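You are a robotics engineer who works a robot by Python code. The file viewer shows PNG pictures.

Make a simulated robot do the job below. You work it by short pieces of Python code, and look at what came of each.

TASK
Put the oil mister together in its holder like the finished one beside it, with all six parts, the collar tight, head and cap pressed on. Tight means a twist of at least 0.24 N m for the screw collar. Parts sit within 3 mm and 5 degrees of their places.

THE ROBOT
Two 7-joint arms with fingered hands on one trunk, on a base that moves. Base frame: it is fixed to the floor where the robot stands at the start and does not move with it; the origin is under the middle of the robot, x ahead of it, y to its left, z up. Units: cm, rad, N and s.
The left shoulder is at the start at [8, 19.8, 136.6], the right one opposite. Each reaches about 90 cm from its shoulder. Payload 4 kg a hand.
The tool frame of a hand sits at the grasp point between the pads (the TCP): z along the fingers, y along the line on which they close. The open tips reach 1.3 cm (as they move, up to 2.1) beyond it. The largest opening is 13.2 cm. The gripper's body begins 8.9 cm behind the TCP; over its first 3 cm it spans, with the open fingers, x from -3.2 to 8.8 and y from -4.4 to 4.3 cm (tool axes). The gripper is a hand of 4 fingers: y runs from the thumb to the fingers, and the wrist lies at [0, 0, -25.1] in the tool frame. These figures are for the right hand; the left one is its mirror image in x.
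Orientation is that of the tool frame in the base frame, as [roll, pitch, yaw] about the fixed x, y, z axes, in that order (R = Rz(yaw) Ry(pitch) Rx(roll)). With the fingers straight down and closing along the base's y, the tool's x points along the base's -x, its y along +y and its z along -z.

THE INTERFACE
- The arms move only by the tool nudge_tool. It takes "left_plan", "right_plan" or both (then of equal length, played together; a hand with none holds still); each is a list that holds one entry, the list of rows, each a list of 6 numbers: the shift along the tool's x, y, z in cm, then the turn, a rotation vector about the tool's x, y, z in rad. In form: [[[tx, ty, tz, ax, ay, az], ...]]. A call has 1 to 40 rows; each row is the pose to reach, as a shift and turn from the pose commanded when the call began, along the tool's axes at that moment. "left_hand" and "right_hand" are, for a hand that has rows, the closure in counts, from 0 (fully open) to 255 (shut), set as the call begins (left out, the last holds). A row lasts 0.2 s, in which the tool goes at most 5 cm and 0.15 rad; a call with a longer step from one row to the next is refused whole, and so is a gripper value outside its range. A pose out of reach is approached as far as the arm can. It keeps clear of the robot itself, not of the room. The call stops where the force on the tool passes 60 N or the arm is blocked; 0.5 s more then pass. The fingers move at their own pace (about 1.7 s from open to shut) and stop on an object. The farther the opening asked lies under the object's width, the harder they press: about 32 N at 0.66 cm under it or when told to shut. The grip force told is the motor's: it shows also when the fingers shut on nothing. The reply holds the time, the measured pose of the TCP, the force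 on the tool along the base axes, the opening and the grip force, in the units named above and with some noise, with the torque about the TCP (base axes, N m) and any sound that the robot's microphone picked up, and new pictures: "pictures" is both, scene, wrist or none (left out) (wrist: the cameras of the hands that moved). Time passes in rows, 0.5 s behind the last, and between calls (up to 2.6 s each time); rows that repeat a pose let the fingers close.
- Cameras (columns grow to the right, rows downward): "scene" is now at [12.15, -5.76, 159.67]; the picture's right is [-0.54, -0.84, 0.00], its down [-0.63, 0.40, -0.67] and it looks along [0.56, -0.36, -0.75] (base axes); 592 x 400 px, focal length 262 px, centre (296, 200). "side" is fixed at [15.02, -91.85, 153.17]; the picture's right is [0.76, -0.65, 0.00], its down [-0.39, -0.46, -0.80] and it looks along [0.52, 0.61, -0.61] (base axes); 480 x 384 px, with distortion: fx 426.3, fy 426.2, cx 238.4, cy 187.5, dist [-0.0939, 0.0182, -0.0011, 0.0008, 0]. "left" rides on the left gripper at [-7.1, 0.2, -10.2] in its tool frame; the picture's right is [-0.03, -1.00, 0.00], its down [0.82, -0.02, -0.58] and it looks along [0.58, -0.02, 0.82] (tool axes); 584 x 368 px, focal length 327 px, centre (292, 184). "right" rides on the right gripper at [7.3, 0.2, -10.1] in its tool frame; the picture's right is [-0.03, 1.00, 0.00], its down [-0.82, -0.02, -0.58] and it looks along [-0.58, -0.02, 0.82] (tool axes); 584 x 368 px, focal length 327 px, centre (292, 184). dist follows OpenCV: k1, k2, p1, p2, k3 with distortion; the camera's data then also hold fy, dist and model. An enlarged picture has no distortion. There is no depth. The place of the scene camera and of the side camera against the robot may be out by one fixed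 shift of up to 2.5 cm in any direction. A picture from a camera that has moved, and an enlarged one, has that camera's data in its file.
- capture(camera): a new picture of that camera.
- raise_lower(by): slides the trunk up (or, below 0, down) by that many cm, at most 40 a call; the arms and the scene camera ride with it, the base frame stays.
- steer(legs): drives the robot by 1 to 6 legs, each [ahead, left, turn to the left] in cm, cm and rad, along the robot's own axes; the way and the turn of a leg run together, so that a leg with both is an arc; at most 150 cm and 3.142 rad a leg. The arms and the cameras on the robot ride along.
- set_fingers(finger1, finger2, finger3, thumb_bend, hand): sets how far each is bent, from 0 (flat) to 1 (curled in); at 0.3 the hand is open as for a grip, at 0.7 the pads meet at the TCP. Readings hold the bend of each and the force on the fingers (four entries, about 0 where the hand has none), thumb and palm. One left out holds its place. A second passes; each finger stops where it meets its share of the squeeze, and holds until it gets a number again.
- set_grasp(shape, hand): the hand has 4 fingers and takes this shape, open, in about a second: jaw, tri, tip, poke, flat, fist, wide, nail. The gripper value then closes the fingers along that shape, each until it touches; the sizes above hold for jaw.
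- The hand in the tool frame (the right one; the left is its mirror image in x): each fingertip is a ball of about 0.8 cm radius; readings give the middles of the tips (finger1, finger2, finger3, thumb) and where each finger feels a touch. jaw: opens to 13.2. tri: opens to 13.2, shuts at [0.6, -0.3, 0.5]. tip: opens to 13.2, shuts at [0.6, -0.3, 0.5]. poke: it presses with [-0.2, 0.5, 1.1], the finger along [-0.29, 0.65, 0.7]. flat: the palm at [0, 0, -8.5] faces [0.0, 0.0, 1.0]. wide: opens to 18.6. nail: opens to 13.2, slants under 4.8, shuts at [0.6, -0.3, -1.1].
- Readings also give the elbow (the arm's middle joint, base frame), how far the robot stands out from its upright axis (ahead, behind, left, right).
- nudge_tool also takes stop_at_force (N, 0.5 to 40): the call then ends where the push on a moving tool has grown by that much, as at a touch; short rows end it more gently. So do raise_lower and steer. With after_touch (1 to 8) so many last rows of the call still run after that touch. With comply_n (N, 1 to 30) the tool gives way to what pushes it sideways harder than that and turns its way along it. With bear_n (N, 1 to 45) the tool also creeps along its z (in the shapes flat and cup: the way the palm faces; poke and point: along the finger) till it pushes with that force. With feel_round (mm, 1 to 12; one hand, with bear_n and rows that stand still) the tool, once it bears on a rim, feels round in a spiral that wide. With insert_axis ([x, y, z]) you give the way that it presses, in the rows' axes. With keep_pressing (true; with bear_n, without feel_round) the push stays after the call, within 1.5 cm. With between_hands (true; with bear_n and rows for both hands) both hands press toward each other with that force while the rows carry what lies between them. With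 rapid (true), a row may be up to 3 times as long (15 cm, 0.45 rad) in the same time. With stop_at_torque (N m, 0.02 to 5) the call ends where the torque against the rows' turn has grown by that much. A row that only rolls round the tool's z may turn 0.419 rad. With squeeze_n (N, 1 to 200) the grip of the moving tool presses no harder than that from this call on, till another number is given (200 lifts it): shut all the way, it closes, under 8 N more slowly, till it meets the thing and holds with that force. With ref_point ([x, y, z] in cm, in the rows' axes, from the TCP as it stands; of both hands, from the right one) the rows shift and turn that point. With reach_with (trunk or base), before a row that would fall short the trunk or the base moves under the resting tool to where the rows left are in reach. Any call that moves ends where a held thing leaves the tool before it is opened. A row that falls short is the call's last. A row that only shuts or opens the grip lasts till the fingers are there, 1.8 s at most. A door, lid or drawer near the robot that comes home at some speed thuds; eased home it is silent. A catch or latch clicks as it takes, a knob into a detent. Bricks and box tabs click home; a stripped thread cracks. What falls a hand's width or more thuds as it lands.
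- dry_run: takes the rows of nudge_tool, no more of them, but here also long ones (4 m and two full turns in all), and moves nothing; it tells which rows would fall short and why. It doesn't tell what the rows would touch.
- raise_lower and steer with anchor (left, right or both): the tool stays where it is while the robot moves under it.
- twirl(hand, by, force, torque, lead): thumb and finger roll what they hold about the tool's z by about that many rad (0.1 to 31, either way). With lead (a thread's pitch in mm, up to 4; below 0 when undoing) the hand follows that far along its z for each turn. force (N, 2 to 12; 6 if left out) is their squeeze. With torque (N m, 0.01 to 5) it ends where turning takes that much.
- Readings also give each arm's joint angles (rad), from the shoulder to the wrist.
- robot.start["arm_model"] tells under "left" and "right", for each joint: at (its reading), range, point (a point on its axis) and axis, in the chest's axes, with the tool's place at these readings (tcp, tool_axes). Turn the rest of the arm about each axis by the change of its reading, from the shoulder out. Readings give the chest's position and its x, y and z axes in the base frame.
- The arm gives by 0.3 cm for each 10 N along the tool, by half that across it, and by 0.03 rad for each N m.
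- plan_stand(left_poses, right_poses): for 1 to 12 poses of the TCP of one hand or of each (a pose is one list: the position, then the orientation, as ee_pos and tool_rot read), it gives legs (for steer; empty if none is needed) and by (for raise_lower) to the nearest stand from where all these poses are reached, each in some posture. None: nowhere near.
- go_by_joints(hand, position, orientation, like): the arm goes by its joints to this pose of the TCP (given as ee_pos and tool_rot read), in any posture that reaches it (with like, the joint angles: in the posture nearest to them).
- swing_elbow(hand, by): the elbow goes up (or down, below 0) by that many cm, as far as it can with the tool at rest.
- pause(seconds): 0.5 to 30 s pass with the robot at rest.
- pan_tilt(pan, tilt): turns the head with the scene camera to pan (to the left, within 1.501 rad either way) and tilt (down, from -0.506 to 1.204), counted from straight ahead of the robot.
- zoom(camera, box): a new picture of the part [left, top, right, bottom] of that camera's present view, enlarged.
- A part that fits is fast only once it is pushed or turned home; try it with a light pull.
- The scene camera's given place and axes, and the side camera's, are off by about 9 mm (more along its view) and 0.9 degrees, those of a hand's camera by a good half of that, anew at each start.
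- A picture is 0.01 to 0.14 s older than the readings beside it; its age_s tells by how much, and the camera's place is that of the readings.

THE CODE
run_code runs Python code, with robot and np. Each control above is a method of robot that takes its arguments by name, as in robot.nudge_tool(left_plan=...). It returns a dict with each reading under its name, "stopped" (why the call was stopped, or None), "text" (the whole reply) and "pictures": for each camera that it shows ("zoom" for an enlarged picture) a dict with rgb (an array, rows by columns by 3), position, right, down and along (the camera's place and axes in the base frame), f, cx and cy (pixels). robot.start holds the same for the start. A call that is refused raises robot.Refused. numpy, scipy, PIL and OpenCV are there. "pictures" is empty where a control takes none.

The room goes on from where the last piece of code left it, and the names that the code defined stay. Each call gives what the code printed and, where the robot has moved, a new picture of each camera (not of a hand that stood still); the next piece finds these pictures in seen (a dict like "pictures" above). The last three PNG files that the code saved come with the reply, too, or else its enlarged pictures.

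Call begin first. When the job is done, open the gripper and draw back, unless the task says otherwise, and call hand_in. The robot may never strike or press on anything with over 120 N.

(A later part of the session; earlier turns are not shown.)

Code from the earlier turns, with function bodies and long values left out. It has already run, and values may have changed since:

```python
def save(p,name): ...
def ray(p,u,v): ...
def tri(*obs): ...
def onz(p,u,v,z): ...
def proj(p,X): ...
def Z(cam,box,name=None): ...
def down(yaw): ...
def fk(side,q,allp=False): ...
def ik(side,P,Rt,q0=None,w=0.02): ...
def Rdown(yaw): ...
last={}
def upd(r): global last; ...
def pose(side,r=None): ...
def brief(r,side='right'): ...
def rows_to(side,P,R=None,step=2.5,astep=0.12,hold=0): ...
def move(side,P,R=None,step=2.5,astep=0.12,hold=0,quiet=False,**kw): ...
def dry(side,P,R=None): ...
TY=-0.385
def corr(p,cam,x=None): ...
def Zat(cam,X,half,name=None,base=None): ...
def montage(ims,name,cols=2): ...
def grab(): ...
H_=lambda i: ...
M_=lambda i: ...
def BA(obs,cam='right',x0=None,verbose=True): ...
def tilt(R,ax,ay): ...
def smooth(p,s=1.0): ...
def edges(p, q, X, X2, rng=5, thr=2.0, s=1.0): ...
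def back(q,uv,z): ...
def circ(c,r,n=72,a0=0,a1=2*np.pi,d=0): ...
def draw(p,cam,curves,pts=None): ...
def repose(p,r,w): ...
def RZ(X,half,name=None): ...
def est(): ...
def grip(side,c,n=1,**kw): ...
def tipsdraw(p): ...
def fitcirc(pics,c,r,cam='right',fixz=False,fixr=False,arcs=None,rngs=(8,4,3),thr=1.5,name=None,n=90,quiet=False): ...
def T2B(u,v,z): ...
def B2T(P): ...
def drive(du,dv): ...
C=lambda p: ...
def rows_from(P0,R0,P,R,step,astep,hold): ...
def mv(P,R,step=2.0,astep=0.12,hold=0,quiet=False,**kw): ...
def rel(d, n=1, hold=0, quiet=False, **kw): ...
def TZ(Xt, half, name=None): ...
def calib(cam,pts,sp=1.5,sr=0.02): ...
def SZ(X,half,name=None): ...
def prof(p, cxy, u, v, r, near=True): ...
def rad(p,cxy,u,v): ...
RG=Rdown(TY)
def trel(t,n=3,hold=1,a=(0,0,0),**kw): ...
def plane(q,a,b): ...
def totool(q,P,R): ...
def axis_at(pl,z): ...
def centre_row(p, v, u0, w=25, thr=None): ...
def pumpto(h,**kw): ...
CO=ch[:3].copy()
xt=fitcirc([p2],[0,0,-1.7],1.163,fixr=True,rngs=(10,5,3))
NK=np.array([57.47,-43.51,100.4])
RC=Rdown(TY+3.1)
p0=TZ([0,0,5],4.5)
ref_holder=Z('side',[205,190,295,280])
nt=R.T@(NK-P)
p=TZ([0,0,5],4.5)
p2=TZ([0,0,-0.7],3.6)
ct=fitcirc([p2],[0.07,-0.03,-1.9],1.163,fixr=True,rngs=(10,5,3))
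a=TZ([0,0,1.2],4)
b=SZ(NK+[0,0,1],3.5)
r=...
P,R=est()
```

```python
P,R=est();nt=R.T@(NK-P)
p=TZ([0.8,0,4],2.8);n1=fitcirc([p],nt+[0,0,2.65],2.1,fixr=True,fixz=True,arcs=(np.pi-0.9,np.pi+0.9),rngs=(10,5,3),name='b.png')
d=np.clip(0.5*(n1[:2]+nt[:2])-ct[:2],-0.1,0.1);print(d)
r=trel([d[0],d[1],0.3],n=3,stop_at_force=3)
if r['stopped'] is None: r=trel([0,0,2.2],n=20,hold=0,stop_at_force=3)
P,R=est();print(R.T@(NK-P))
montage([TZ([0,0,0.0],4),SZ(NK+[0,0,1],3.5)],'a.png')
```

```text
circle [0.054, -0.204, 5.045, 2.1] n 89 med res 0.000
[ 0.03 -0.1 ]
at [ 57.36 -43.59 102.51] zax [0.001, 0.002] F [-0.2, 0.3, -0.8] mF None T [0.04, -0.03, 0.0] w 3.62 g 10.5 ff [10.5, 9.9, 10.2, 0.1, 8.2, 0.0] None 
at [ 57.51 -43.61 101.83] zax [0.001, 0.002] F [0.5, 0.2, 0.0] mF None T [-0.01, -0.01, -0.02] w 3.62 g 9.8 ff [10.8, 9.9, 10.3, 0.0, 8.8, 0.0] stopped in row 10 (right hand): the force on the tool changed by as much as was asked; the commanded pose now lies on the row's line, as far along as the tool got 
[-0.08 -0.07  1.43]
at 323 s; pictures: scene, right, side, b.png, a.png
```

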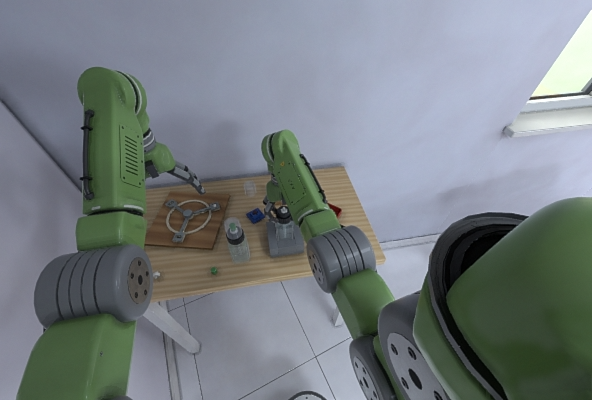

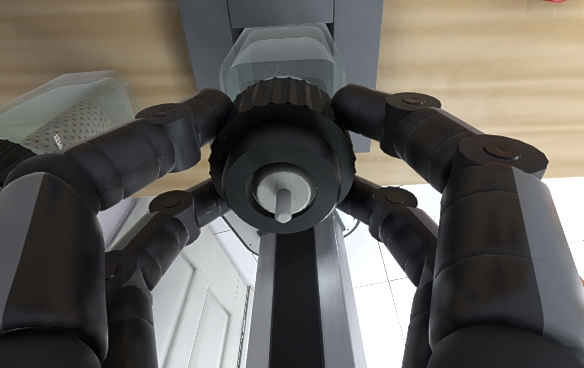

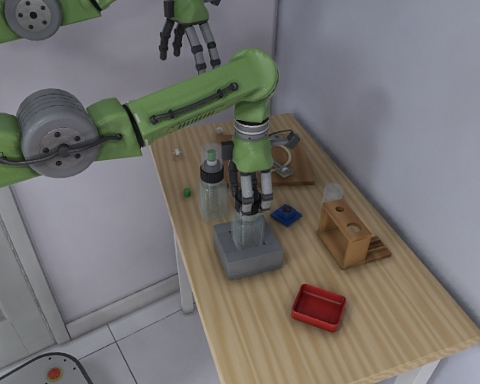

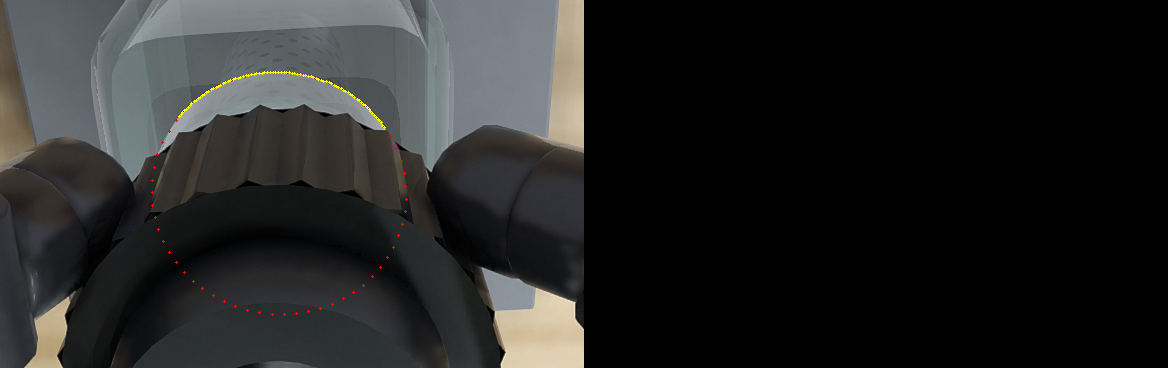

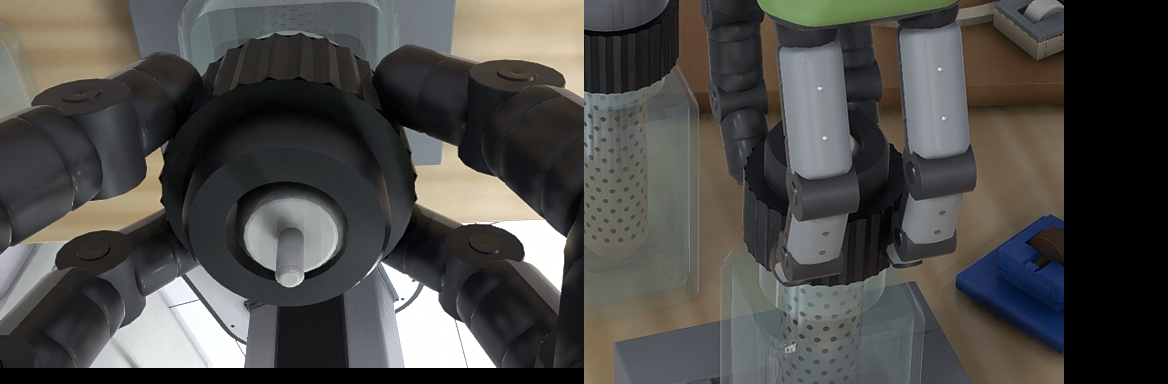

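```python
def yawof(R): return (np.arctan2(R[1,1],R[0,1])-np.pi/2+np.pi)%(2*np.pi)-np.pi
def turn(a,step=0.15,hold=2,ref=(0.05,-0.06,0),**kw):
    n=int(np.ceil(abs(a)/step));rows=[[0,0,0,0,0,float(a*(i+1)/n)] for i in range(n)];rows+=[rows[-1]]*hold
    r=upd(robot.nudge_tool(right_plan=[rows],ref_point=[float(x) for x in ref],**kw));P1,R1=est()
    ex=[l for l in r['text'].split('\n') if not (l.startswith(('left_','right_','time','trunk travel','robot x','stands out','chest ','head pan','stopped in')))]
    print('at',P1,'yaw %.3f'%yawof(R1),'zax',np.round(R1[:2,2],3).tolist(),'F',r['right_force'],'mF',r.get('right_mean force'),'T',r['right_wrist_torque'],'w',r['right_width'],'g',r['right_grip_force'],r['stopped'],ex or '')
    return r
r=upd(robot.nudge_tool(right_plan=[[[0]*6]*8],bear_n=4));brief(r);print(est()[0],r.get('right_mean force'))
for k in range(2):
    r=turn(1.0,bear_n=4,stop_at_torque=0.15)
    if r['stopped']: break
montage([TZ([0,0,0.0],4),SZ(NK+[0,0,1],3.5)],'a.png')
```

```text
right P [ 57.43 -43.6  101.71] yaw 2.717 zax [0.003, 0.002, -1.0] F [0.5, -0.1, 4.1] T [-0.01, 0.01, -0.01] w 3.63 g 9.7 stop None
    ["right joints allow a turn about the tool's z of: [5.585, -0.873]"]
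[ 57.52 -43.61 101.81] [0.73, 0.03, 3.3]
at [ 57.46 -43.58 101.75] yaw 1.717 zax [0.003, -0.004] F [1.2, -2.1, 3.7] mF [0.41, -2.35, 3.65] T [-0.04, 0.04, 0.01] w 3.64 g 9.8 None ["right joints allow a turn about the tool's z of: [4.538, -1.92]"]
at [ 57.37 -43.43 101.7 ] yaw 0.721 zax [-0.001, -0.006] F [-0.3, -2.4, 5.2] mF [-0.3, -1.73, 3.5] T [-0.01, 0.04, 0.06] w 3.62 g 10.1 None ["right joints allow a turn about the tool's z of: [3.491, -2.967]"]
at 329 s; pictures: scene, right, side, a.png
```

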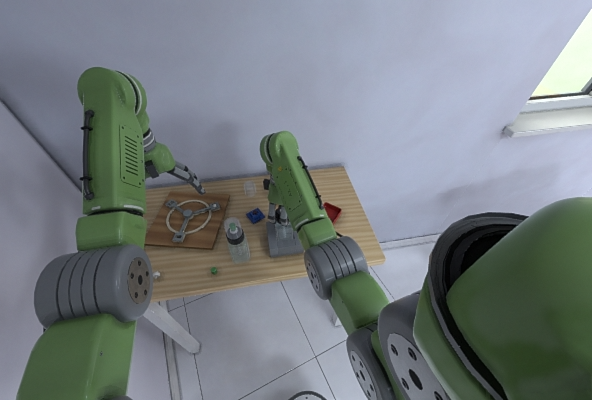

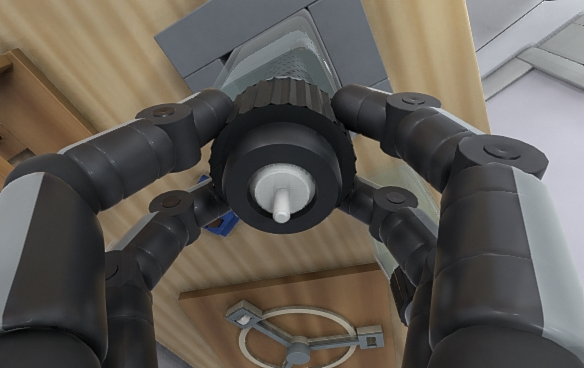

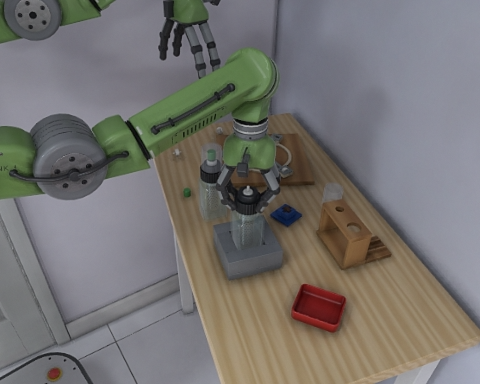

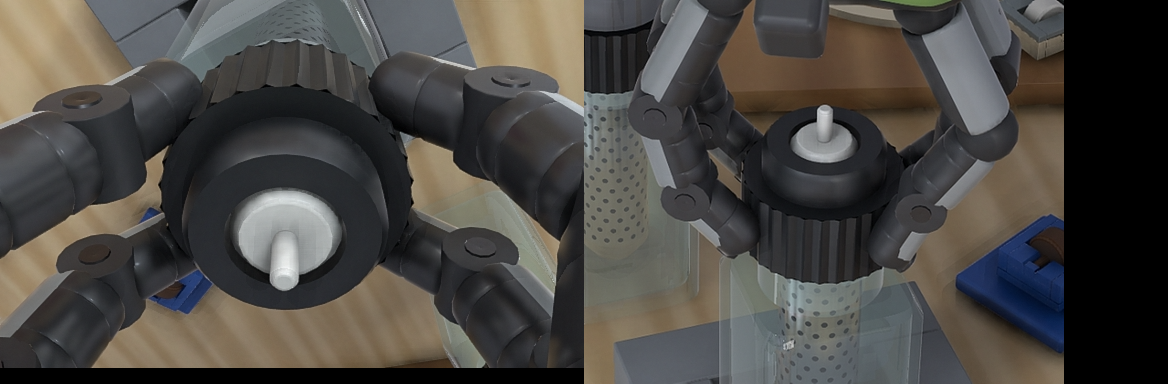

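```python
for k in range(3):
    r=turn(0.9,bear_n=4,stop_at_torque=0.15)
    if r['stopped']: break
p2=TZ([0,0,-0.7],3.6);ct=fitcirc([p2],[0.07,-0.03,-1.9],1.163,fixr=True,rngs=(10,5,3))
montage([p2,SZ(NK+[0,0,1],3.5)],'a.png')
```

```text
at [ 57.47 -43.53 101.6 ] yaw -0.187 zax [-0.001, -0.001] F [-2.8, -1.5, 2.8] mF [-1.96, -1.2, 3.22] T [-0.04, 0.04, 0.03] w 3.61 g 9.8 None ["right joints allow a turn about the tool's z of: [2.618, -3.84]"]
at [ 57.48 -43.44 101.52] yaw -1.085 zax [-0.0, -0.002] F [-1.6, 0.8, 4.0] mF [-1.48, 0.47, 3.64] T [0.01, -0.02, 0.02] w 3.66 g 10.1 None ["right joints allow a turn about the tool's z of: [1.745, -4.712]"]
at [ 57.46 -43.45 101.54] yaw -1.978 zax [0.001, -0.0] F [-0.5, 1.6, 3.4] mF [-0.16, 1.86, 3.06] T [0.01, -0.01, 0.04] w 3.67 g 9.6 None ["right joints allow a turn about the tool's z of: [0.873, -5.585]"]
circle [-0.113, -0.047, -1.761, 1.163] n 80 med res 0.013
at 336 s; pictures: scene, right, side, a.png
```

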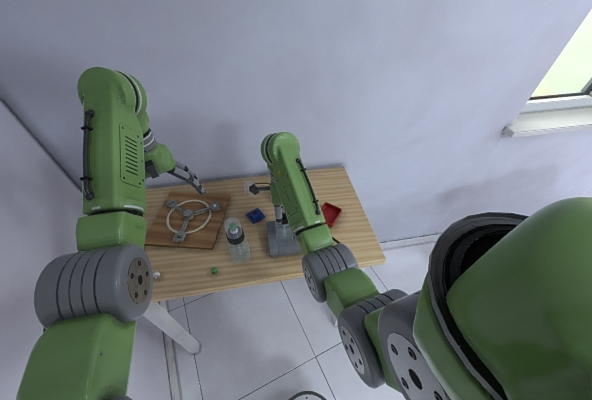

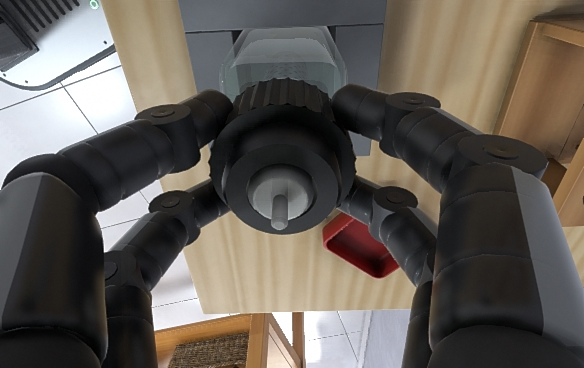

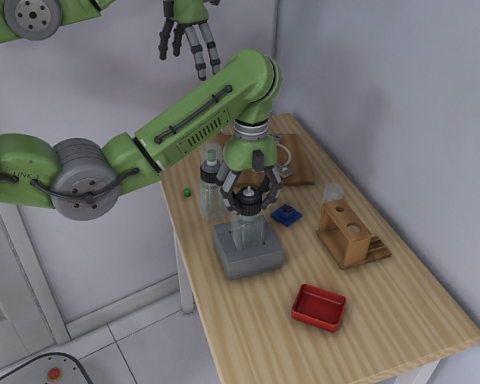

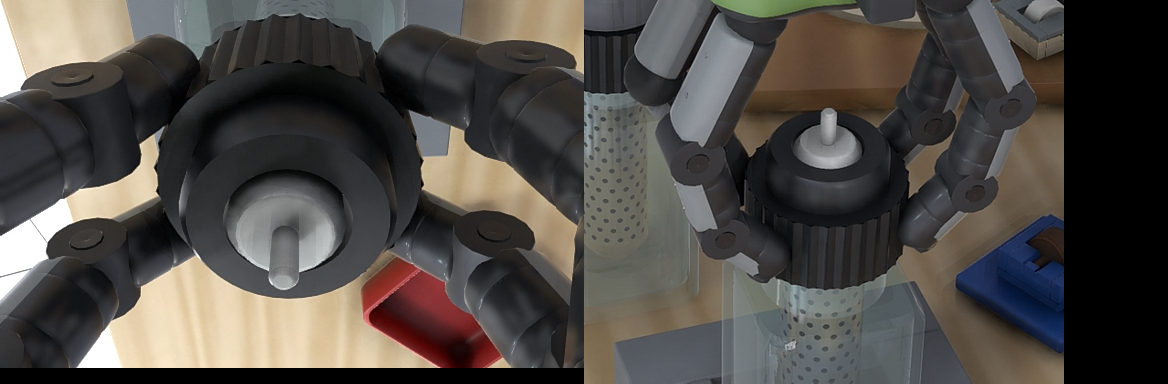

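```python
def rewind(z,to=TY+3.3):
    grip('right',140,n=4)
    y=yawof(est()[1])
    while y>to: y-=2*np.pi
    if y<TY-3.0: y+=2*np.pi
    n=int(np.ceil((to-y)/2.2))
    for k in range(n): mv(np.r_[NK[:2],z],Rdown(y+(to-y)*(k+1)/n),astep=0.14,quiet=True)
    mv(np.r_[NK[:2],z],Rdown(to),hold=1)
    p=TZ([0,0,-0.7],3.8);return p
p=rewind(101.5)
ct=fitcirc([p],[0.0,0.0,-1.9],1.163,fixr=True,rngs=(10,5,3));cs2=fitcirc([p],ct[:3]+[0,0,1.25],2.58,fixr=True,fixz=True,rngs=(10,5,3),arcs=(1,2*np.pi-1))
montage([draw(p,'right',[circ(ct[:3],1.163),circ(cs2[:3],2.58),circ(cs2[:3]+[0,0,2.45],2.58)]),SZ(NK+[0,0,1],3.5)],'a.png')
```

```text
right P [ 57.41 -43.53 101.41] yaw -1.977 zax [0.001, 0.002, -1.0] F [-0.5, -0.4, 0.2] T [0.01, -0.02, -0.03] w 5.99 g 0.1 stop None
    ["right joints allow a turn about the tool's z of: [0.873, -5.585]"]
   tips [[1.8, 3.84, 0.55], [-1.79, 3.82, 0.67], [-1.85, -3.67, 0.54], [1.77, -3.73, 0.57]] ff [0.1, 0.0, 0.0, 0.0, 0.0, 0.0]
at [ 57.4  -43.37 101.48] err [-0.07  0.14 -0.02] rerr [-0.003, -0.001, -0.003] F [0.0, 0.4, 0.2] T [0.02, 0.01, 0.02] w 5.98 g 0.1 None 
circle [0.115, -0.025, -1.84, 1.163] n 77 med res 0.009
circle [0.131, 0.022, -0.59, 2.58] n 67 med res 0.025
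at 347 s; pictures: scene, right, side, a.png
```

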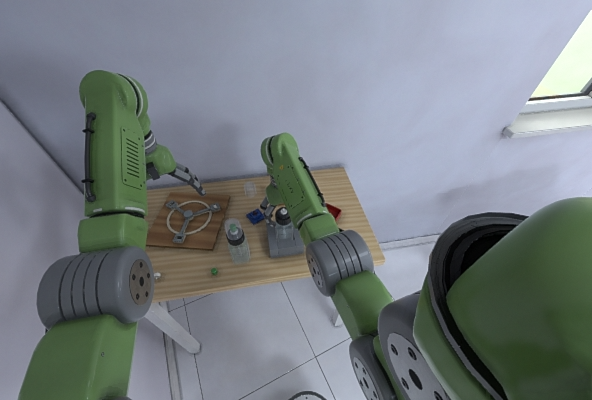

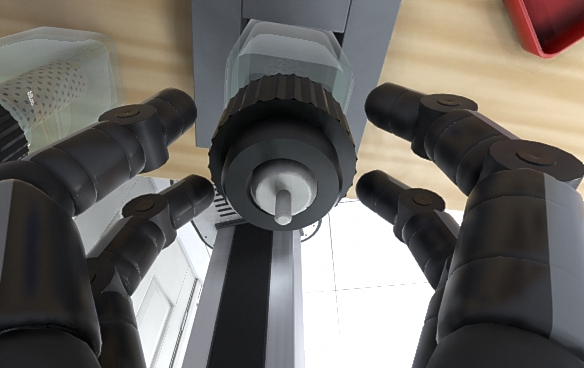

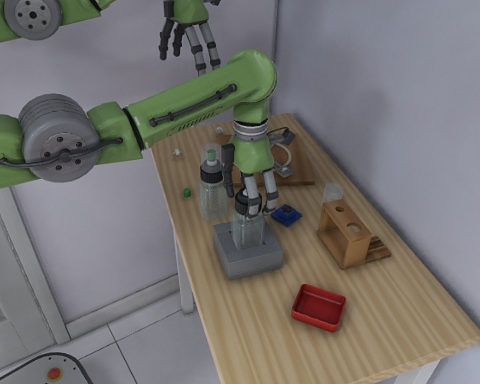

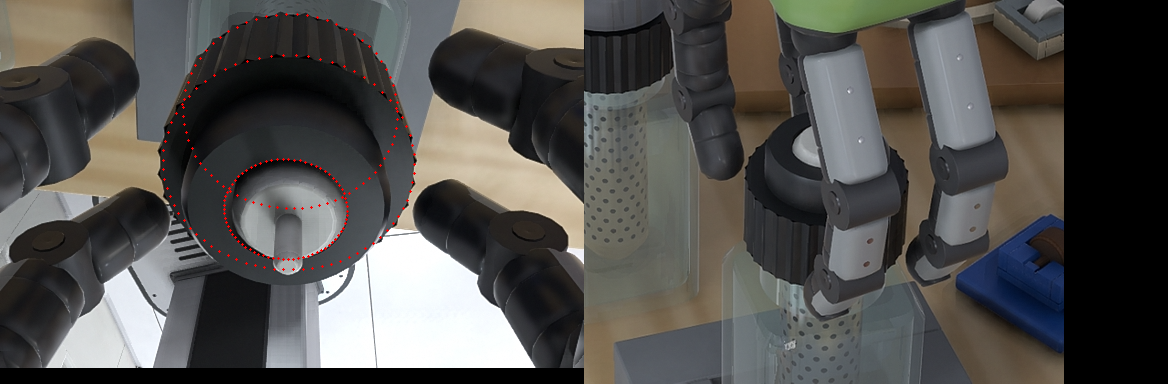

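```python
r=trel([0.09,0,0],n=1)
r=grip('right',255,n=7,squeeze_n=15)
for k in range(5):
    r=turn(1.08,ref=(0.02,0,0),bear_n=4,stop_at_torque=0.15)
    if r['stopped']: break
montage([TZ([0,0,-0.7],3.6),SZ(NK+[0,0,1],3.5)],'a.png')
```

```text
at [ 57.55 -43.53 101.45] zax [-0.001, -0.003] F [0.2, -1.0, 0.4] mF None T [-0.04, -0.01, -0.01] w 5.98 g 0.0 ff [0.0, 0.0, 0.0, 0.0, 0.0, 0.0] None 
right P [ 57.63 -43.55 101.45] yaw 2.913 zax [-0.0, -0.002, -1.0] F [-0.7, 1.3, 1.1] T [0.02, -0.03, 0.03] w 3.43 g 14.6 stop None
    ["right joints allow a turn about the tool's z of: [5.76, -0.698]"]
   tips [[1.77, 2.43, 0.49], [-1.79, 2.62, 0.55], [-1.77, -2.37, 0.55], [1.9, -2.36, 0.56]] ff [13.0, 14.5, 12.1, 0.0, 12.7, 0.1]
at [ 57.49 -43.47 101.33] yaw 1.833 zax [0.008, -0.002] F [0.0, -1.2, 3.5] mF [-0.32, -0.37, 3.71] T [0.0, 0.1, 0.05] w 3.43 g 15.4 None ["right joints allow a turn about the tool's z of: [4.712, -1.92]"]
at [ 57.42 -43.53 101.28] yaw 0.751 zax [0.003, -0.002] F [-3.8, -1.2, 5.4] mF [-2.24, -1.12, 3.74] T [0.03, 0.1, 0.04] w 3.43 g 15.2 None ["right joints allow a turn about the tool's z of: [3.491, -2.967]"]
at [ 57.52 -43.52 101.24] yaw -0.327 zax [0.004, -0.001] F [-2.8, -0.7, 5.0] mF [-3.28, -0.86, 3.66] T [0.0, 0.03, 0.01] w 3.45 g 15.1 None ["right joints allow a turn about the tool's z of: [2.443, -4.014]"]
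at [ 57.51 -43.51 101.15] yaw -1.412 zax [0.006, -0.001] F [-3.5, -0.7, 4.3] mF [-2.84, -0.56, 4.17] T [0.04, 0.13, 0.04] w 3.44 g 15.2 None ["right joints allow a turn about the tool's z of: [1.396, -5.061]"]
at [ 57.51 -43.48 101.11] yaw -2.488 zax [0.002, 0.001] F [-1.9, 1.5, 4.1] mF [-2.22, 0.66, 3.68] T [-0.02, 0.04, 0.04] w 3.43 g 15.0 None ["right joints allow a turn about the tool's z of: [0.349, -6.109]"]
at 363 s; pictures: scene, right, side, a.png
```

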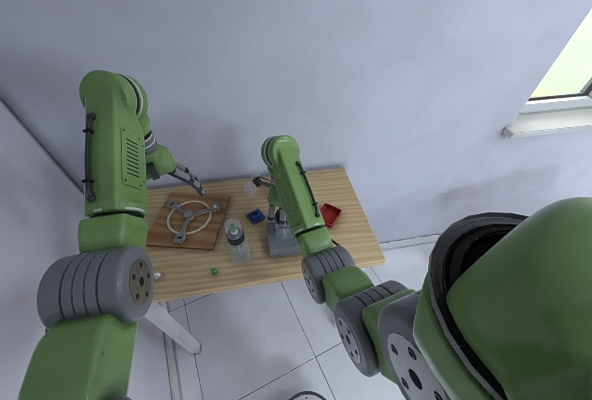

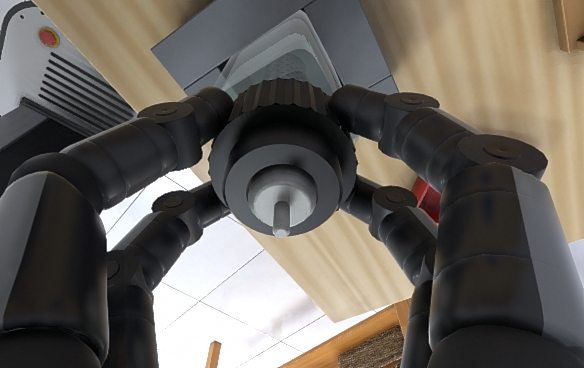

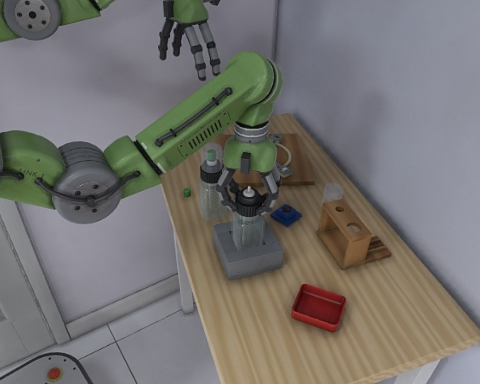

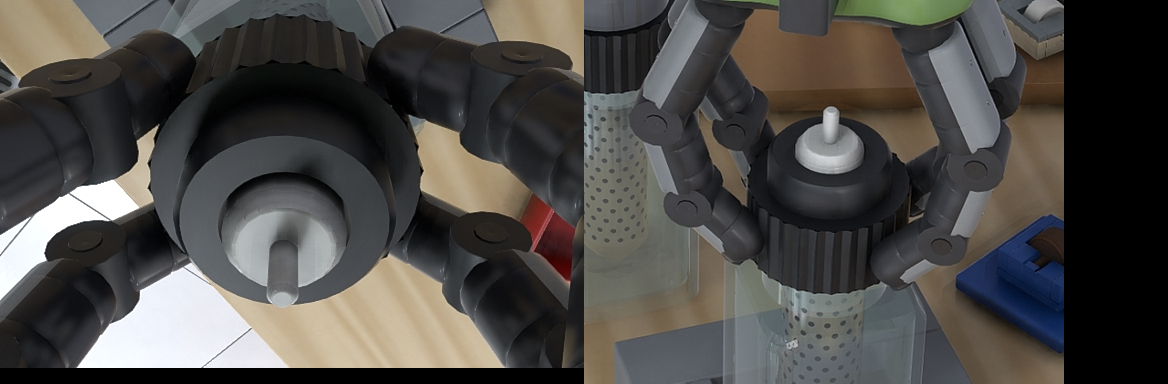

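```python
p=rewind(101.15)
def collar_fit(p,z0=-1.9):
    a=fitcirc([p],[0.0,0.0,z0+1.25],2.58,fixr=True,fixz=True,rngs=(14,7,3),arcs=(0.9,2*np.pi-0.9))
    b=fitcirc([p],np.r_[a[:2],z0],1.163,fixr=True,fixz=True,rngs=(8,4,3),arcs=(1.5,2*np.pi-1.5))
    c=fitcirc([p],np.r_[a[:2],z0+3.7],2.58,fixr=True,fixz=True,rngs=(8,4,3),arcs=(2.3,2*np.pi-2.3))
    return a,b,c
a,b,c=collar_fit(p,-1.82)
P,R=est();print(P+R@a[:3])
h=Z('side',[205,190,295,280])
montage([draw(p,'right',[circ(a[:3],2.58),circ(b[:3],1.163),circ(c[:3],2.58)]),SZ(NK+[0,0,1],3.5),ref_holder,h],'a.png')
```

```text
right P [ 57.52 -43.48 101.03] yaw -2.483 zax [0.004, 0.001, -1.0] F [-0.7, -0.5, 0.3] T [-0.04, -0.04, 0.01] w 5.98 g 0.3 stop None
    ["right joints allow a turn about the tool's z of: [0.349, -6.109]"]
   tips [[1.82, 3.72, 0.46], [-1.77, 3.76, 0.64], [-1.76, -3.91, 0.41], [1.86, -3.83, 0.52]] ff [0.0, 0.0, 0.0, 0.1, 0.0, 0.0]
at [ 57.25 -43.58 101.04] err [-0.22 -0.07 -0.11] rerr [0.002, 0.004, 0.003] F [-0.1, -0.6, -0.4] T [0.02, -0.01, -0.04] w 5.98 g 0.1 None 
circle [0.086, -0.013, -0.57, 2.58] n 55 med res 0.020
circle [0.046, -0.149, -1.82, 1.163] n 81 med res 0.009
circle [0.166, -0.108, 1.88, 2.58] n 90 med res 0.011
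[ 57.34 -43.59 101.61]
at 375 s; pictures: scene, right, side, a.png
```

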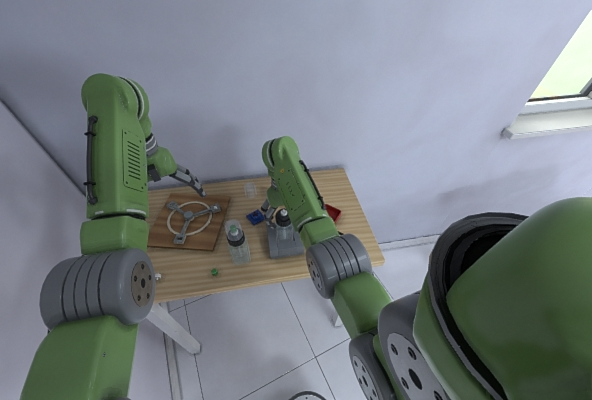

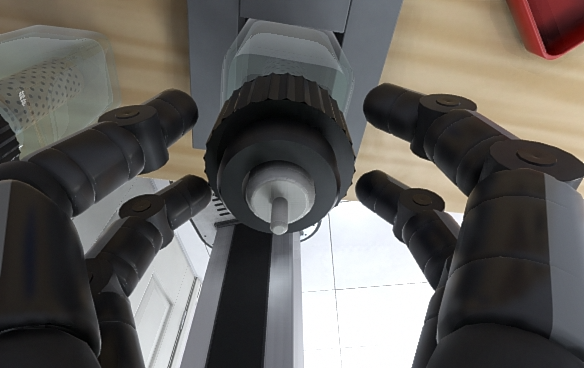

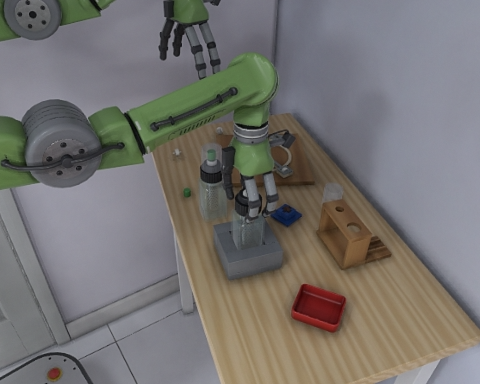

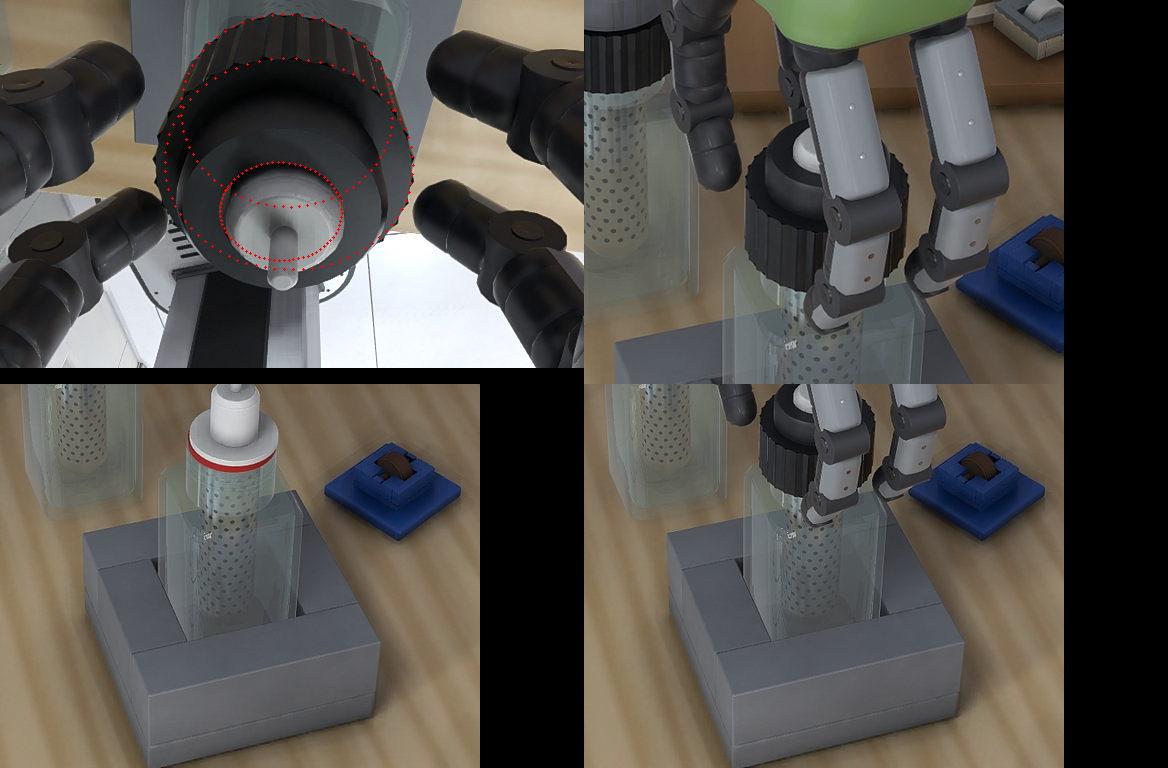

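```python
r=trel([0.04,-0.1,0],n=1)
r=grip('right',255,n=7,squeeze_n=20)
for k in range(6):
    r=turn(0.9,step=0.09,ref=(0.0,0,0),bear_n=4,stop_at_torque=0.15)
    if r['stopped']: break
montage([TZ([0,0,-0.7],3.6),SZ(NK+[0,0,1],3.5),ref_holder,Z('side',[205,190,295,280])],'a.png')
```

```text
at [ 57.38 -43.5  101.02] zax [-0.004, 0.002] F [-0.9, 0.7, 0.1] mF None T [0.0, -0.01, 0.01] w 5.98 g 0.0 ff [0.0, 0.0, 0.1, 0.1, 0.1, 0.0] None 
right P [ 57.39 -43.36 100.98] yaw 2.918 zax [-0.003, 0.002, -1.0] F [-0.1, -1.0, -0.6] T [-0.01, -0.02, 0.03] w 3.53 g 14.3 stop None
    ["right joints allow a turn about the tool's z of: [5.76, -0.698]"]
   tips [[1.82, 2.5, 0.51], [-1.78, 2.51, 0.53], [-1.89, -2.33, 0.44], [1.85, -2.48, 0.44]] ff [12.5, 12.1, 10.9, 0.0, 13.2, 0.0]
at [ 57.47 -43.39 100.79] yaw 2.011 zax [0.003, 0.001] F [0.9, -0.5, 4.1] mF [0.36, -0.36, 3.8] T [-0.02, -0.01, 0.04] w 3.58 g 20.0 None ["right joints allow a turn about the tool's z of: [4.712, -1.745]"]
at [ 57.5  -43.51 100.76] yaw 1.111 zax [0.0, 0.001] F [-0.4, -0.6, 4.2] mF [0.45, -0.5, 3.48] T [-0.02, -0.03, 0.04] w 3.58 g 20.0 None ["right joints allow a turn about the tool's z of: [3.84, -2.618]"]
at [ 57.48 -43.49 100.76] yaw 0.213 zax [0.003, -0.002] F [1.1, -0.6, 4.5] mF [1.9, -1.37, 3.9] T [-0.04, 0.0, 0.03] w 3.58 g 19.7 None ["right joints allow a turn about the tool's z of: [2.967, -3.491]"]
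at [ 57.58 -43.59 100.74] yaw -0.686 zax [0.004, -0.002] F [1.1, -0.9, 4.4] mF [0.91, -1.29, 3.82] T [0.03, 0.04, 0.06] w 3.57 g 20.0 None ["right joints allow a turn about the tool's z of: [2.094, -4.363]"]
at [ 57.5  -43.57 100.66] yaw -1.589 zax [-0.0, -0.001] F [-1.1, -1.4, 3.4] mF [-0.62, -2.06, 3.81] T [0.01, 0.06, 0.02] w 3.57 g 19.8 None ["right joints allow a turn about the tool's z of: [1.222, -5.236]"]
at [ 57.42 -43.41 100.55] yaw -2.485 zax [-0.001, 0.001] F [-1.3, -1.0, 4.9] mF [-1.43, -1.33, 3.67] T [0.01, 0.03, 0.02] w 3.57 g 20.0 None ["right joints allow a turn about the tool's z of: [0.175, -6.109]"]
at 395 s; pictures: scene, right, side, a.png
```

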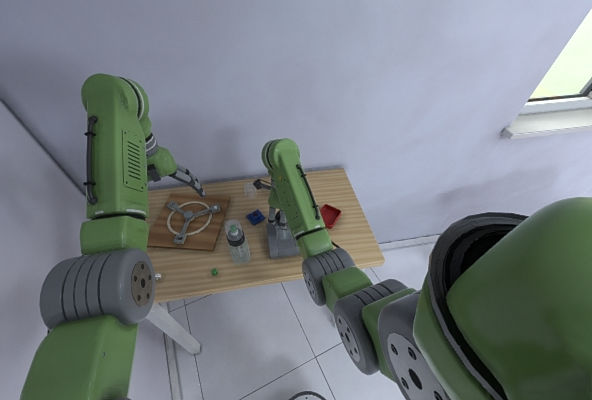

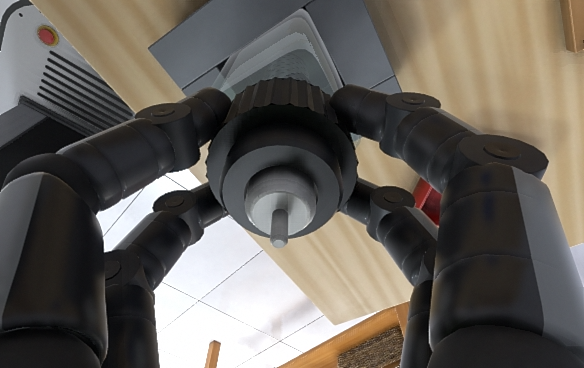

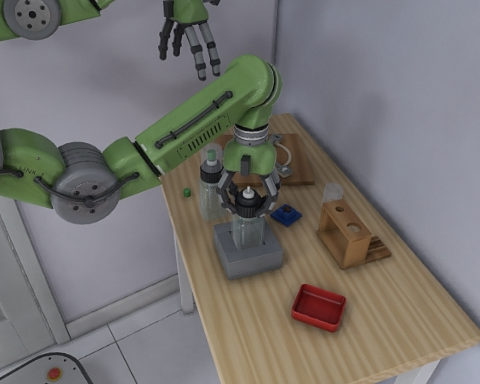

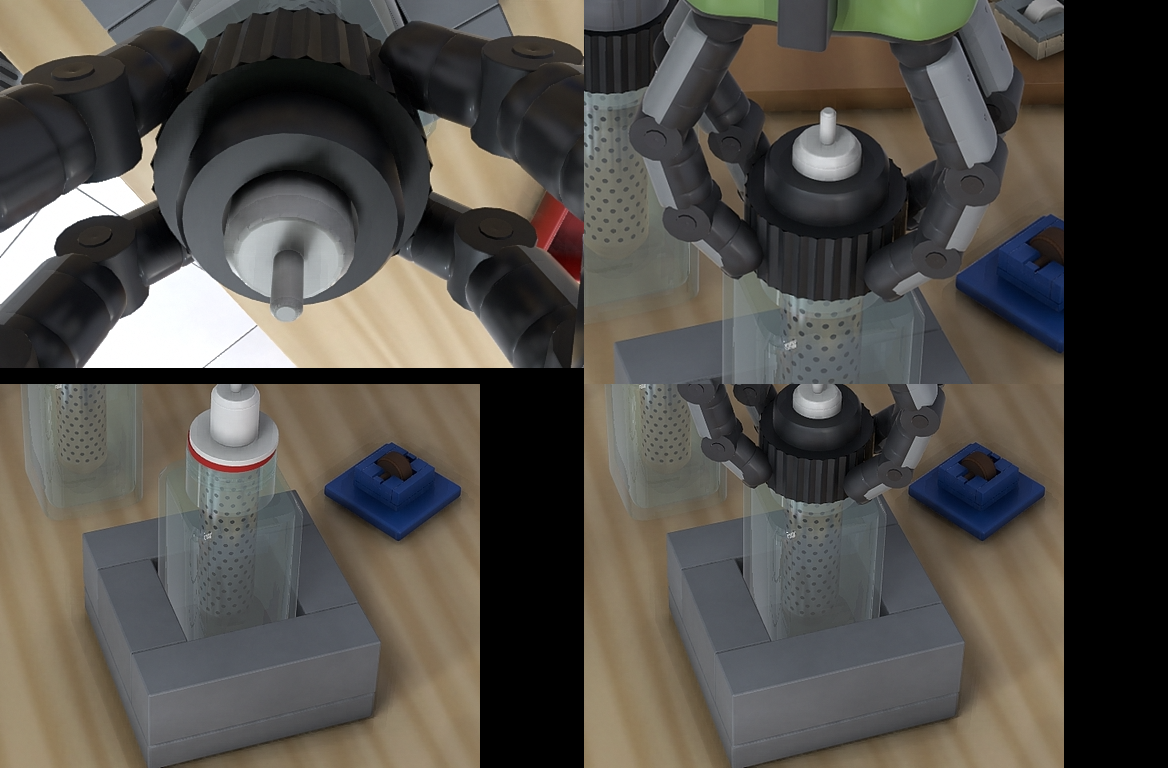

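```python
p=rewind(100.75)
a,b,c=collar_fit(p,-1.85)
d=np.median([a[:2],b[:2],c[:2]],axis=0);print(d)
r=trel([d[0]-0.04,d[1],0],n=1)
r=grip('right',255,n=10,squeeze_n=20)
for k in range(6):
    r=turn(0.8,step=0.05,ref=(0.0,0,0),bear_n=4,stop_at_torque=0.15)
    if r['stopped']: break
montage([TZ([0,0,-0.7],3.6),SZ(NK+[0,0,1],3.5),ref_holder,Z('side',[205,190,295,280])],'a.png')
```

```text
right P [ 57.38 -43.44 100.51] yaw -2.483 zax [-0.003, 0.001, -1.0] F [0.2, 0.5, -0.2] T [0.03, -0.01, 0.0] w 6.01 g 0.0 stop None
    ["right joints allow a turn about the tool's z of: [0.349, -6.109]"]
   tips [[1.76, 3.65, 0.58], [-1.85, 3.69, 0.52], [-1.81, -3.86, 0.55], [1.93, -3.76, 0.51]] ff [0.0, 0.0, 0.0, 0.1, 0.0, 0.1]
at [ 57.44 -43.55 100.68] err [-0.03 -0.04 -0.07] rerr [0.004, 0.002, 0.004] F [-0.1, -0.4, -0.1] T [0.02, 0.0, -0.01] w 6.01 g 0.1 None 
circle [-0.111, -0.015, -0.6, 2.58] n 60 med res 0.021
circle [-0.33, -0.073, -1.85, 1.163] n 55 med res 0.013
circle [-0.007, -0.133, 1.85, 2.58] n 90 med res 0.015
[-0.11 -0.07]
at [ 57.32 -43.42 100.77] zax [-0.001, 0.005] F [-0.4, -0.2, 0.2] mF None T [0.02, -0.01, 0.0] w 6.01 g 0.0 ff [0.1, 0.1, 0.0, 0.1, 0.0, 0.0] None 
right P [ 57.26 -43.56 100.67] yaw 2.918 zax [-0.001, 0.005, -1.0] F [0.2, -0.1, 0.4] T [-0.05, -0.01, 0.02] w 3.62 g 14.3 stop None
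    ["right joints allow a turn about the tool's z of: [5.76, -0.698]"]
   tips [[1.77, 2.72, 0.52], [-1.84, 2.29, 0.4], [-1.8, -2.3, 0.5], [1.94, -2.68, 0.57]] ff [12.3, 10.8, 10.1, 0.1, 11.6, 0.1]
at [ 57.43 -43.32 100.65] yaw 2.121 zax [0.002, -0.005] F [1.6, 1.2, 2.4] mF [0.98, 1.63, 3.36] T [0.05, -0.06, 0.05] w 3.6 g 19.6 None ["right joints allow a turn about the tool's z of: [4.887, -1.571]"]
at [ 57.47 -43.32 100.6 ] yaw 1.321 zax [0.007, 0.0] F [1.2, 1.7, 3.4] mF [2.13, 1.31, 3.77] T [0.0, 0.01, 0.02] w 3.6 g 20.1 None ["right joints allow a turn about the tool's z of: [4.014, -2.269]"]
at [ 57.55 -43.41 100.55] yaw 0.519 zax [0.004, -0.006] F [3.6, -0.4, 2.9] mF [3.62, 0.56, 3.04] T [-0.02, -0.12, -0.01] w 3.64 g 20.0 None ["right joints allow a turn about the tool's z of: [3.316, -3.142]"]
at [ 57.58 -43.54 100.52] yaw -0.276 zax [0.006, -0.006] F [1.8, -0.9, 3.8] mF [2.59, -1.75, 4.2] T [-0.07, -0.06, 0.17] w 3.63 g 19.8 None ["right joints allow a turn about the tool's z of: [2.443, -4.014]"]
at [ 57.63 -43.58 100.48] yaw -0.472 zax [0.008, -0.005] F [1.8, -0.8, 1.3] mF None T [-0.02, -0.03, 0.08] w 3.61 g 19.7 stopped in row 5 (right hand): the torque grew by the amount asked; the commanded pose is now the measured one ["right joints allow a turn about the tool's z of: [2.269, -4.189]"]
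at 429 s; pictures: scene, right, side, a.png
```

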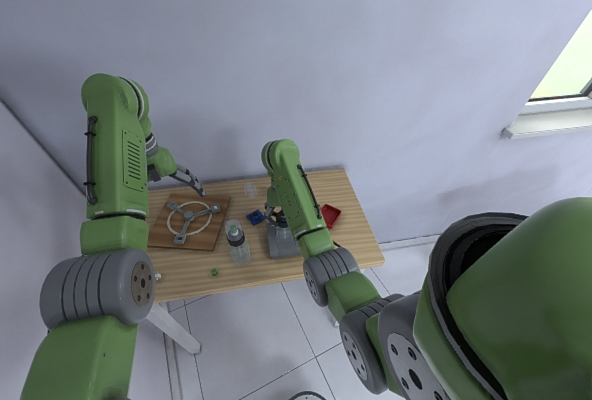

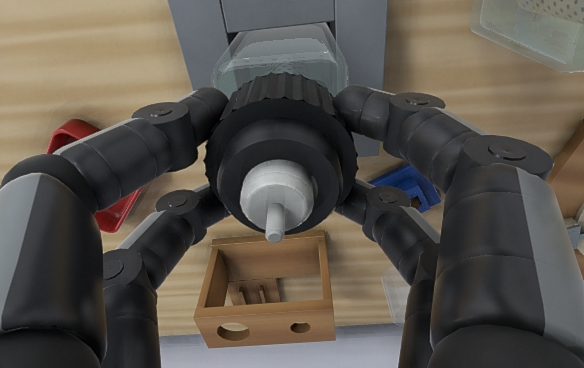

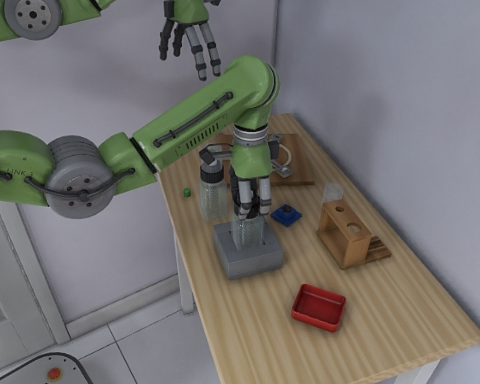

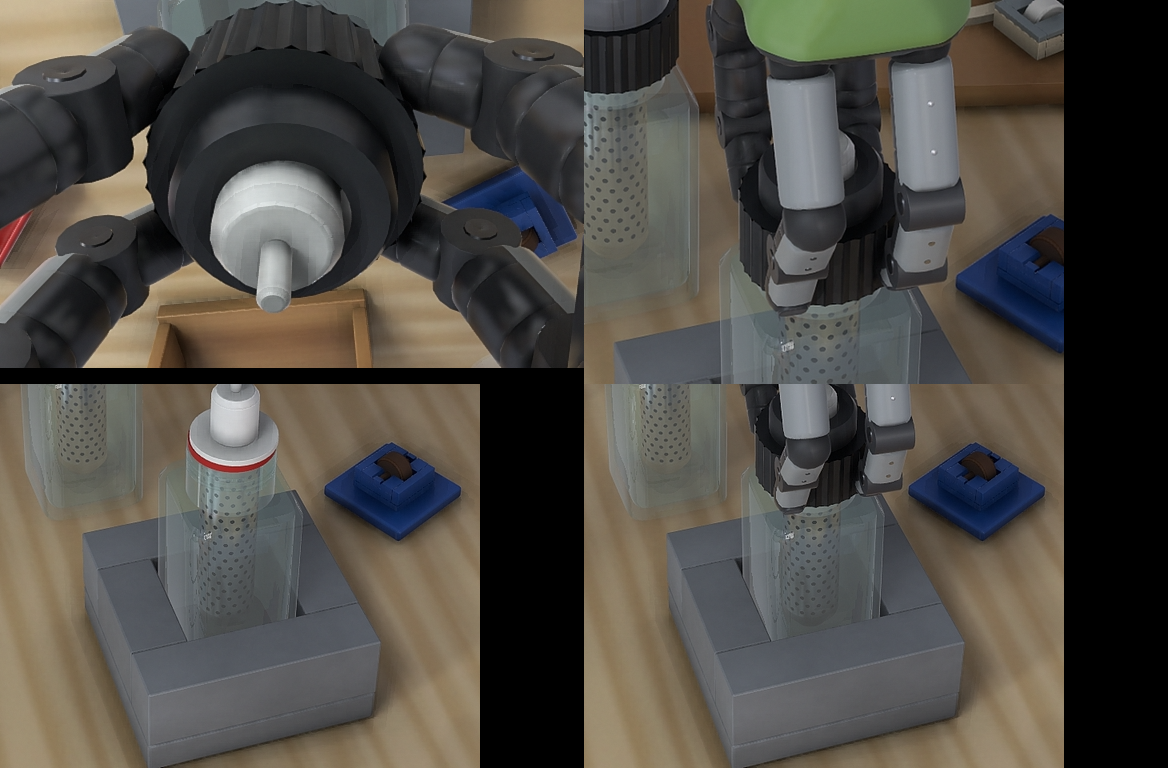

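```python
def tq(n=5):
    T=[];Fm=[]
    for i in range(n):
        r=upd(robot.pause(seconds=0.5));T.append(r['right_wrist_torque']);Fm.append(r['right_mean force'])
        for l in r['text'].split('\n'):
            if 'sound' in l or 'crack' in l or 'click' in l: print(l)
    return np.mean(T,0),np.mean(Fm,0)
print(tq())
log=[]
for k in range(14):
    r=turn(0.03,step=0.015,ref=(0,-0.08,0),hold=2)
    T,Fm=tq(3);print('   Tz %.3f'%T[2],Fm,last['right_finger forces']);log.append((yawof(est()[1]),T[2]))
    if T[2]>0.33: break
montage([TZ([0,0,-0.7],3.6),SZ(NK+[0,0,1],3.5),ref_holder,Z('side',[205,190,295,280])],'a.png')
```

```text
(array([-0.02, -0.05,  0.09]), array([ 1.91, -0.34,  1.11]))
at [ 57.47 -43.67 100.56] yaw -0.494 zax [0.007, -0.006] F [2.1, -0.4, 1.1] mF [1.52, -0.38, 1.2] T [-0.01, -0.05, 0.29] w 3.61 g 19.9 None ["right joints allow a turn about the tool's z of: [2.269, -4.189]"]
   Tz 0.287 [ 1.99 -0.68  0.81] [22.2, 16.7, 22.9, 0.0, 22.0, 0.0]
at [ 57.51 -43.65 100.5 ] yaw -0.524 zax [0.007, -0.005] F [0.8, -0.6, 1.6] mF [1.65, -0.43, 1.15] T [0.0, -0.03, 0.35] w 3.61 g 20.3 None ["right joints allow a turn about the tool's z of: [2.269, -4.189]"]
   Tz 0.340 [ 1.91 -0.68  1.  ] [22.3, 16.8, 23.5, 0.1, 21.7, 0.1]
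at 437 s; pictures: scene, right, side, a.png
```

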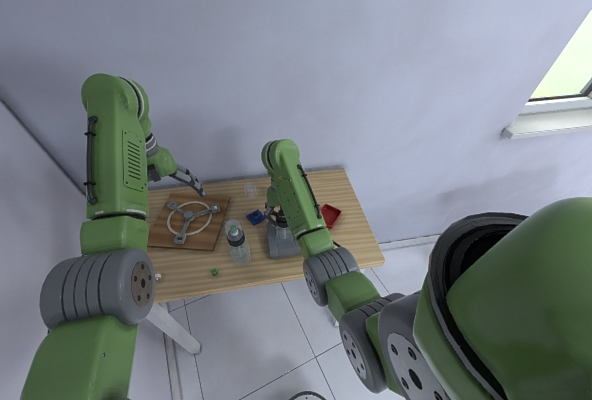

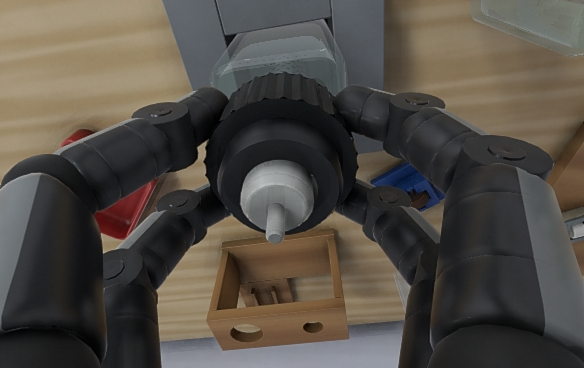

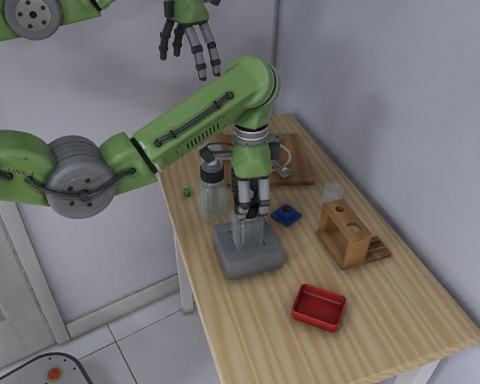

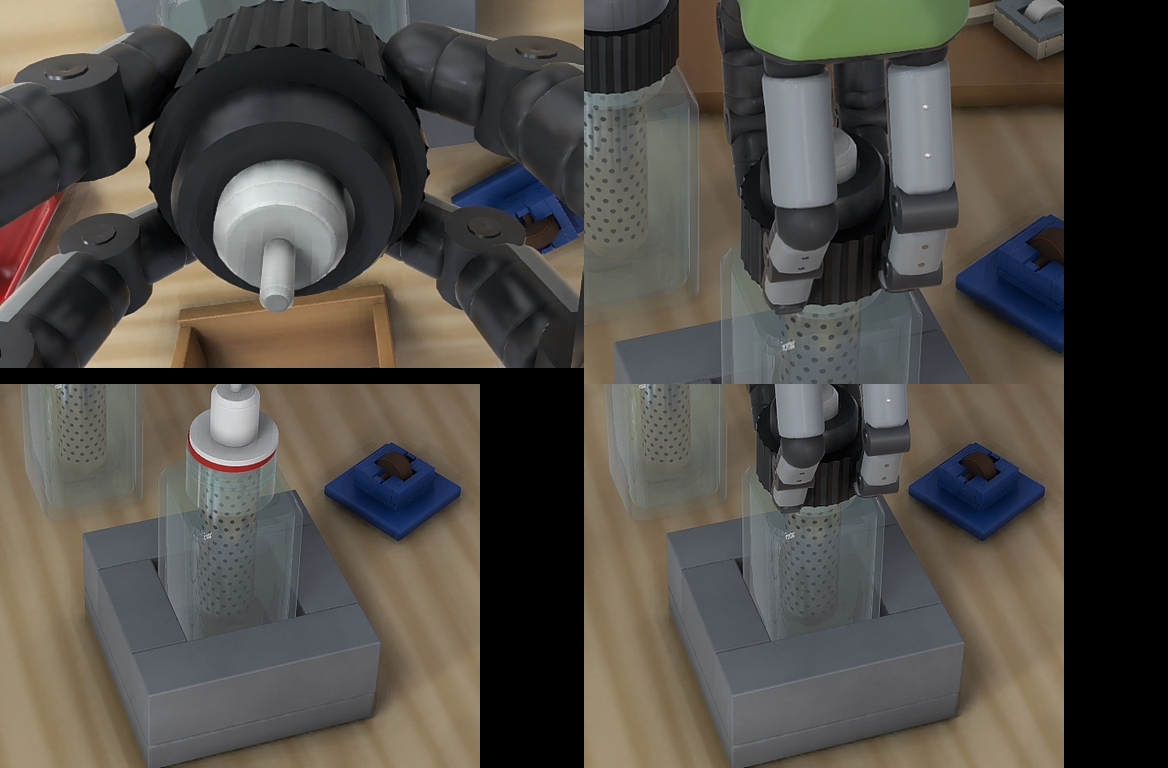

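```python
r=turn(0.02,step=0.01,ref=(0,-0.08,0),hold=2)
T,Fm=tq(6);print('Tz %.3f'%T[2],Fm)
r=grip('right',140,n=5)
r=trel([0,0,-7.5],n=8)
ps=[]
for yaw in (TY,TY+1.57,TY+3.0,TY+1.0):
    mv(NK+[0,0,9.5],Rdown(yaw),quiet=True);ps.append(RZ(NK+[0,0,2],3.2))
s=SZ(NK+[-1,5,1],7,'b.png');s['cam']='side'
montage(ps,'a.png')
```

```text
at [ 57.52 -43.61 100.45] yaw -0.546 zax [0.005, -0.005] F [1.6, 0.2, 1.2] mF [1.75, -0.77, 1.2] T [0.0, 0.02, 0.37] w 3.61 g 20.2 None ["right joints allow a turn about the tool's z of: [2.269, -4.189]"]
Tz 0.362 [ 2.55 -0.88  0.77]
right P [ 57.49 -43.51 100.51] yaw -0.559 zax [0.003, -0.003, -1.0] F [0.0, 0.3, -0.2] T [0.02, 0.0, -0.02] w 5.96 g 0.1 stop None
    ["right joints allow a turn about the tool's z of: [2.269, -4.189]"]
   tips [[1.91, 3.74, 0.57], [-1.77, 3.76, 0.54], [-1.85, -3.77, 0.58], [1.76, -3.67, 0.49]] ff [0.0, 0.0, 0.1, 0.1, 0.0, 0.0]
at [ 57.41 -43.49 107.87] zax [0.005, -0.004] F [-0.1, 0.7, -0.4] mF None T [0.02, -0.02, 0.03] w 5.96 g 0.1 ff [0.0, 0.1, 0.1, 0.1, 0.0, 0.0] None
at 458 s; pictures: scene, right, side, b.png, a.png
```

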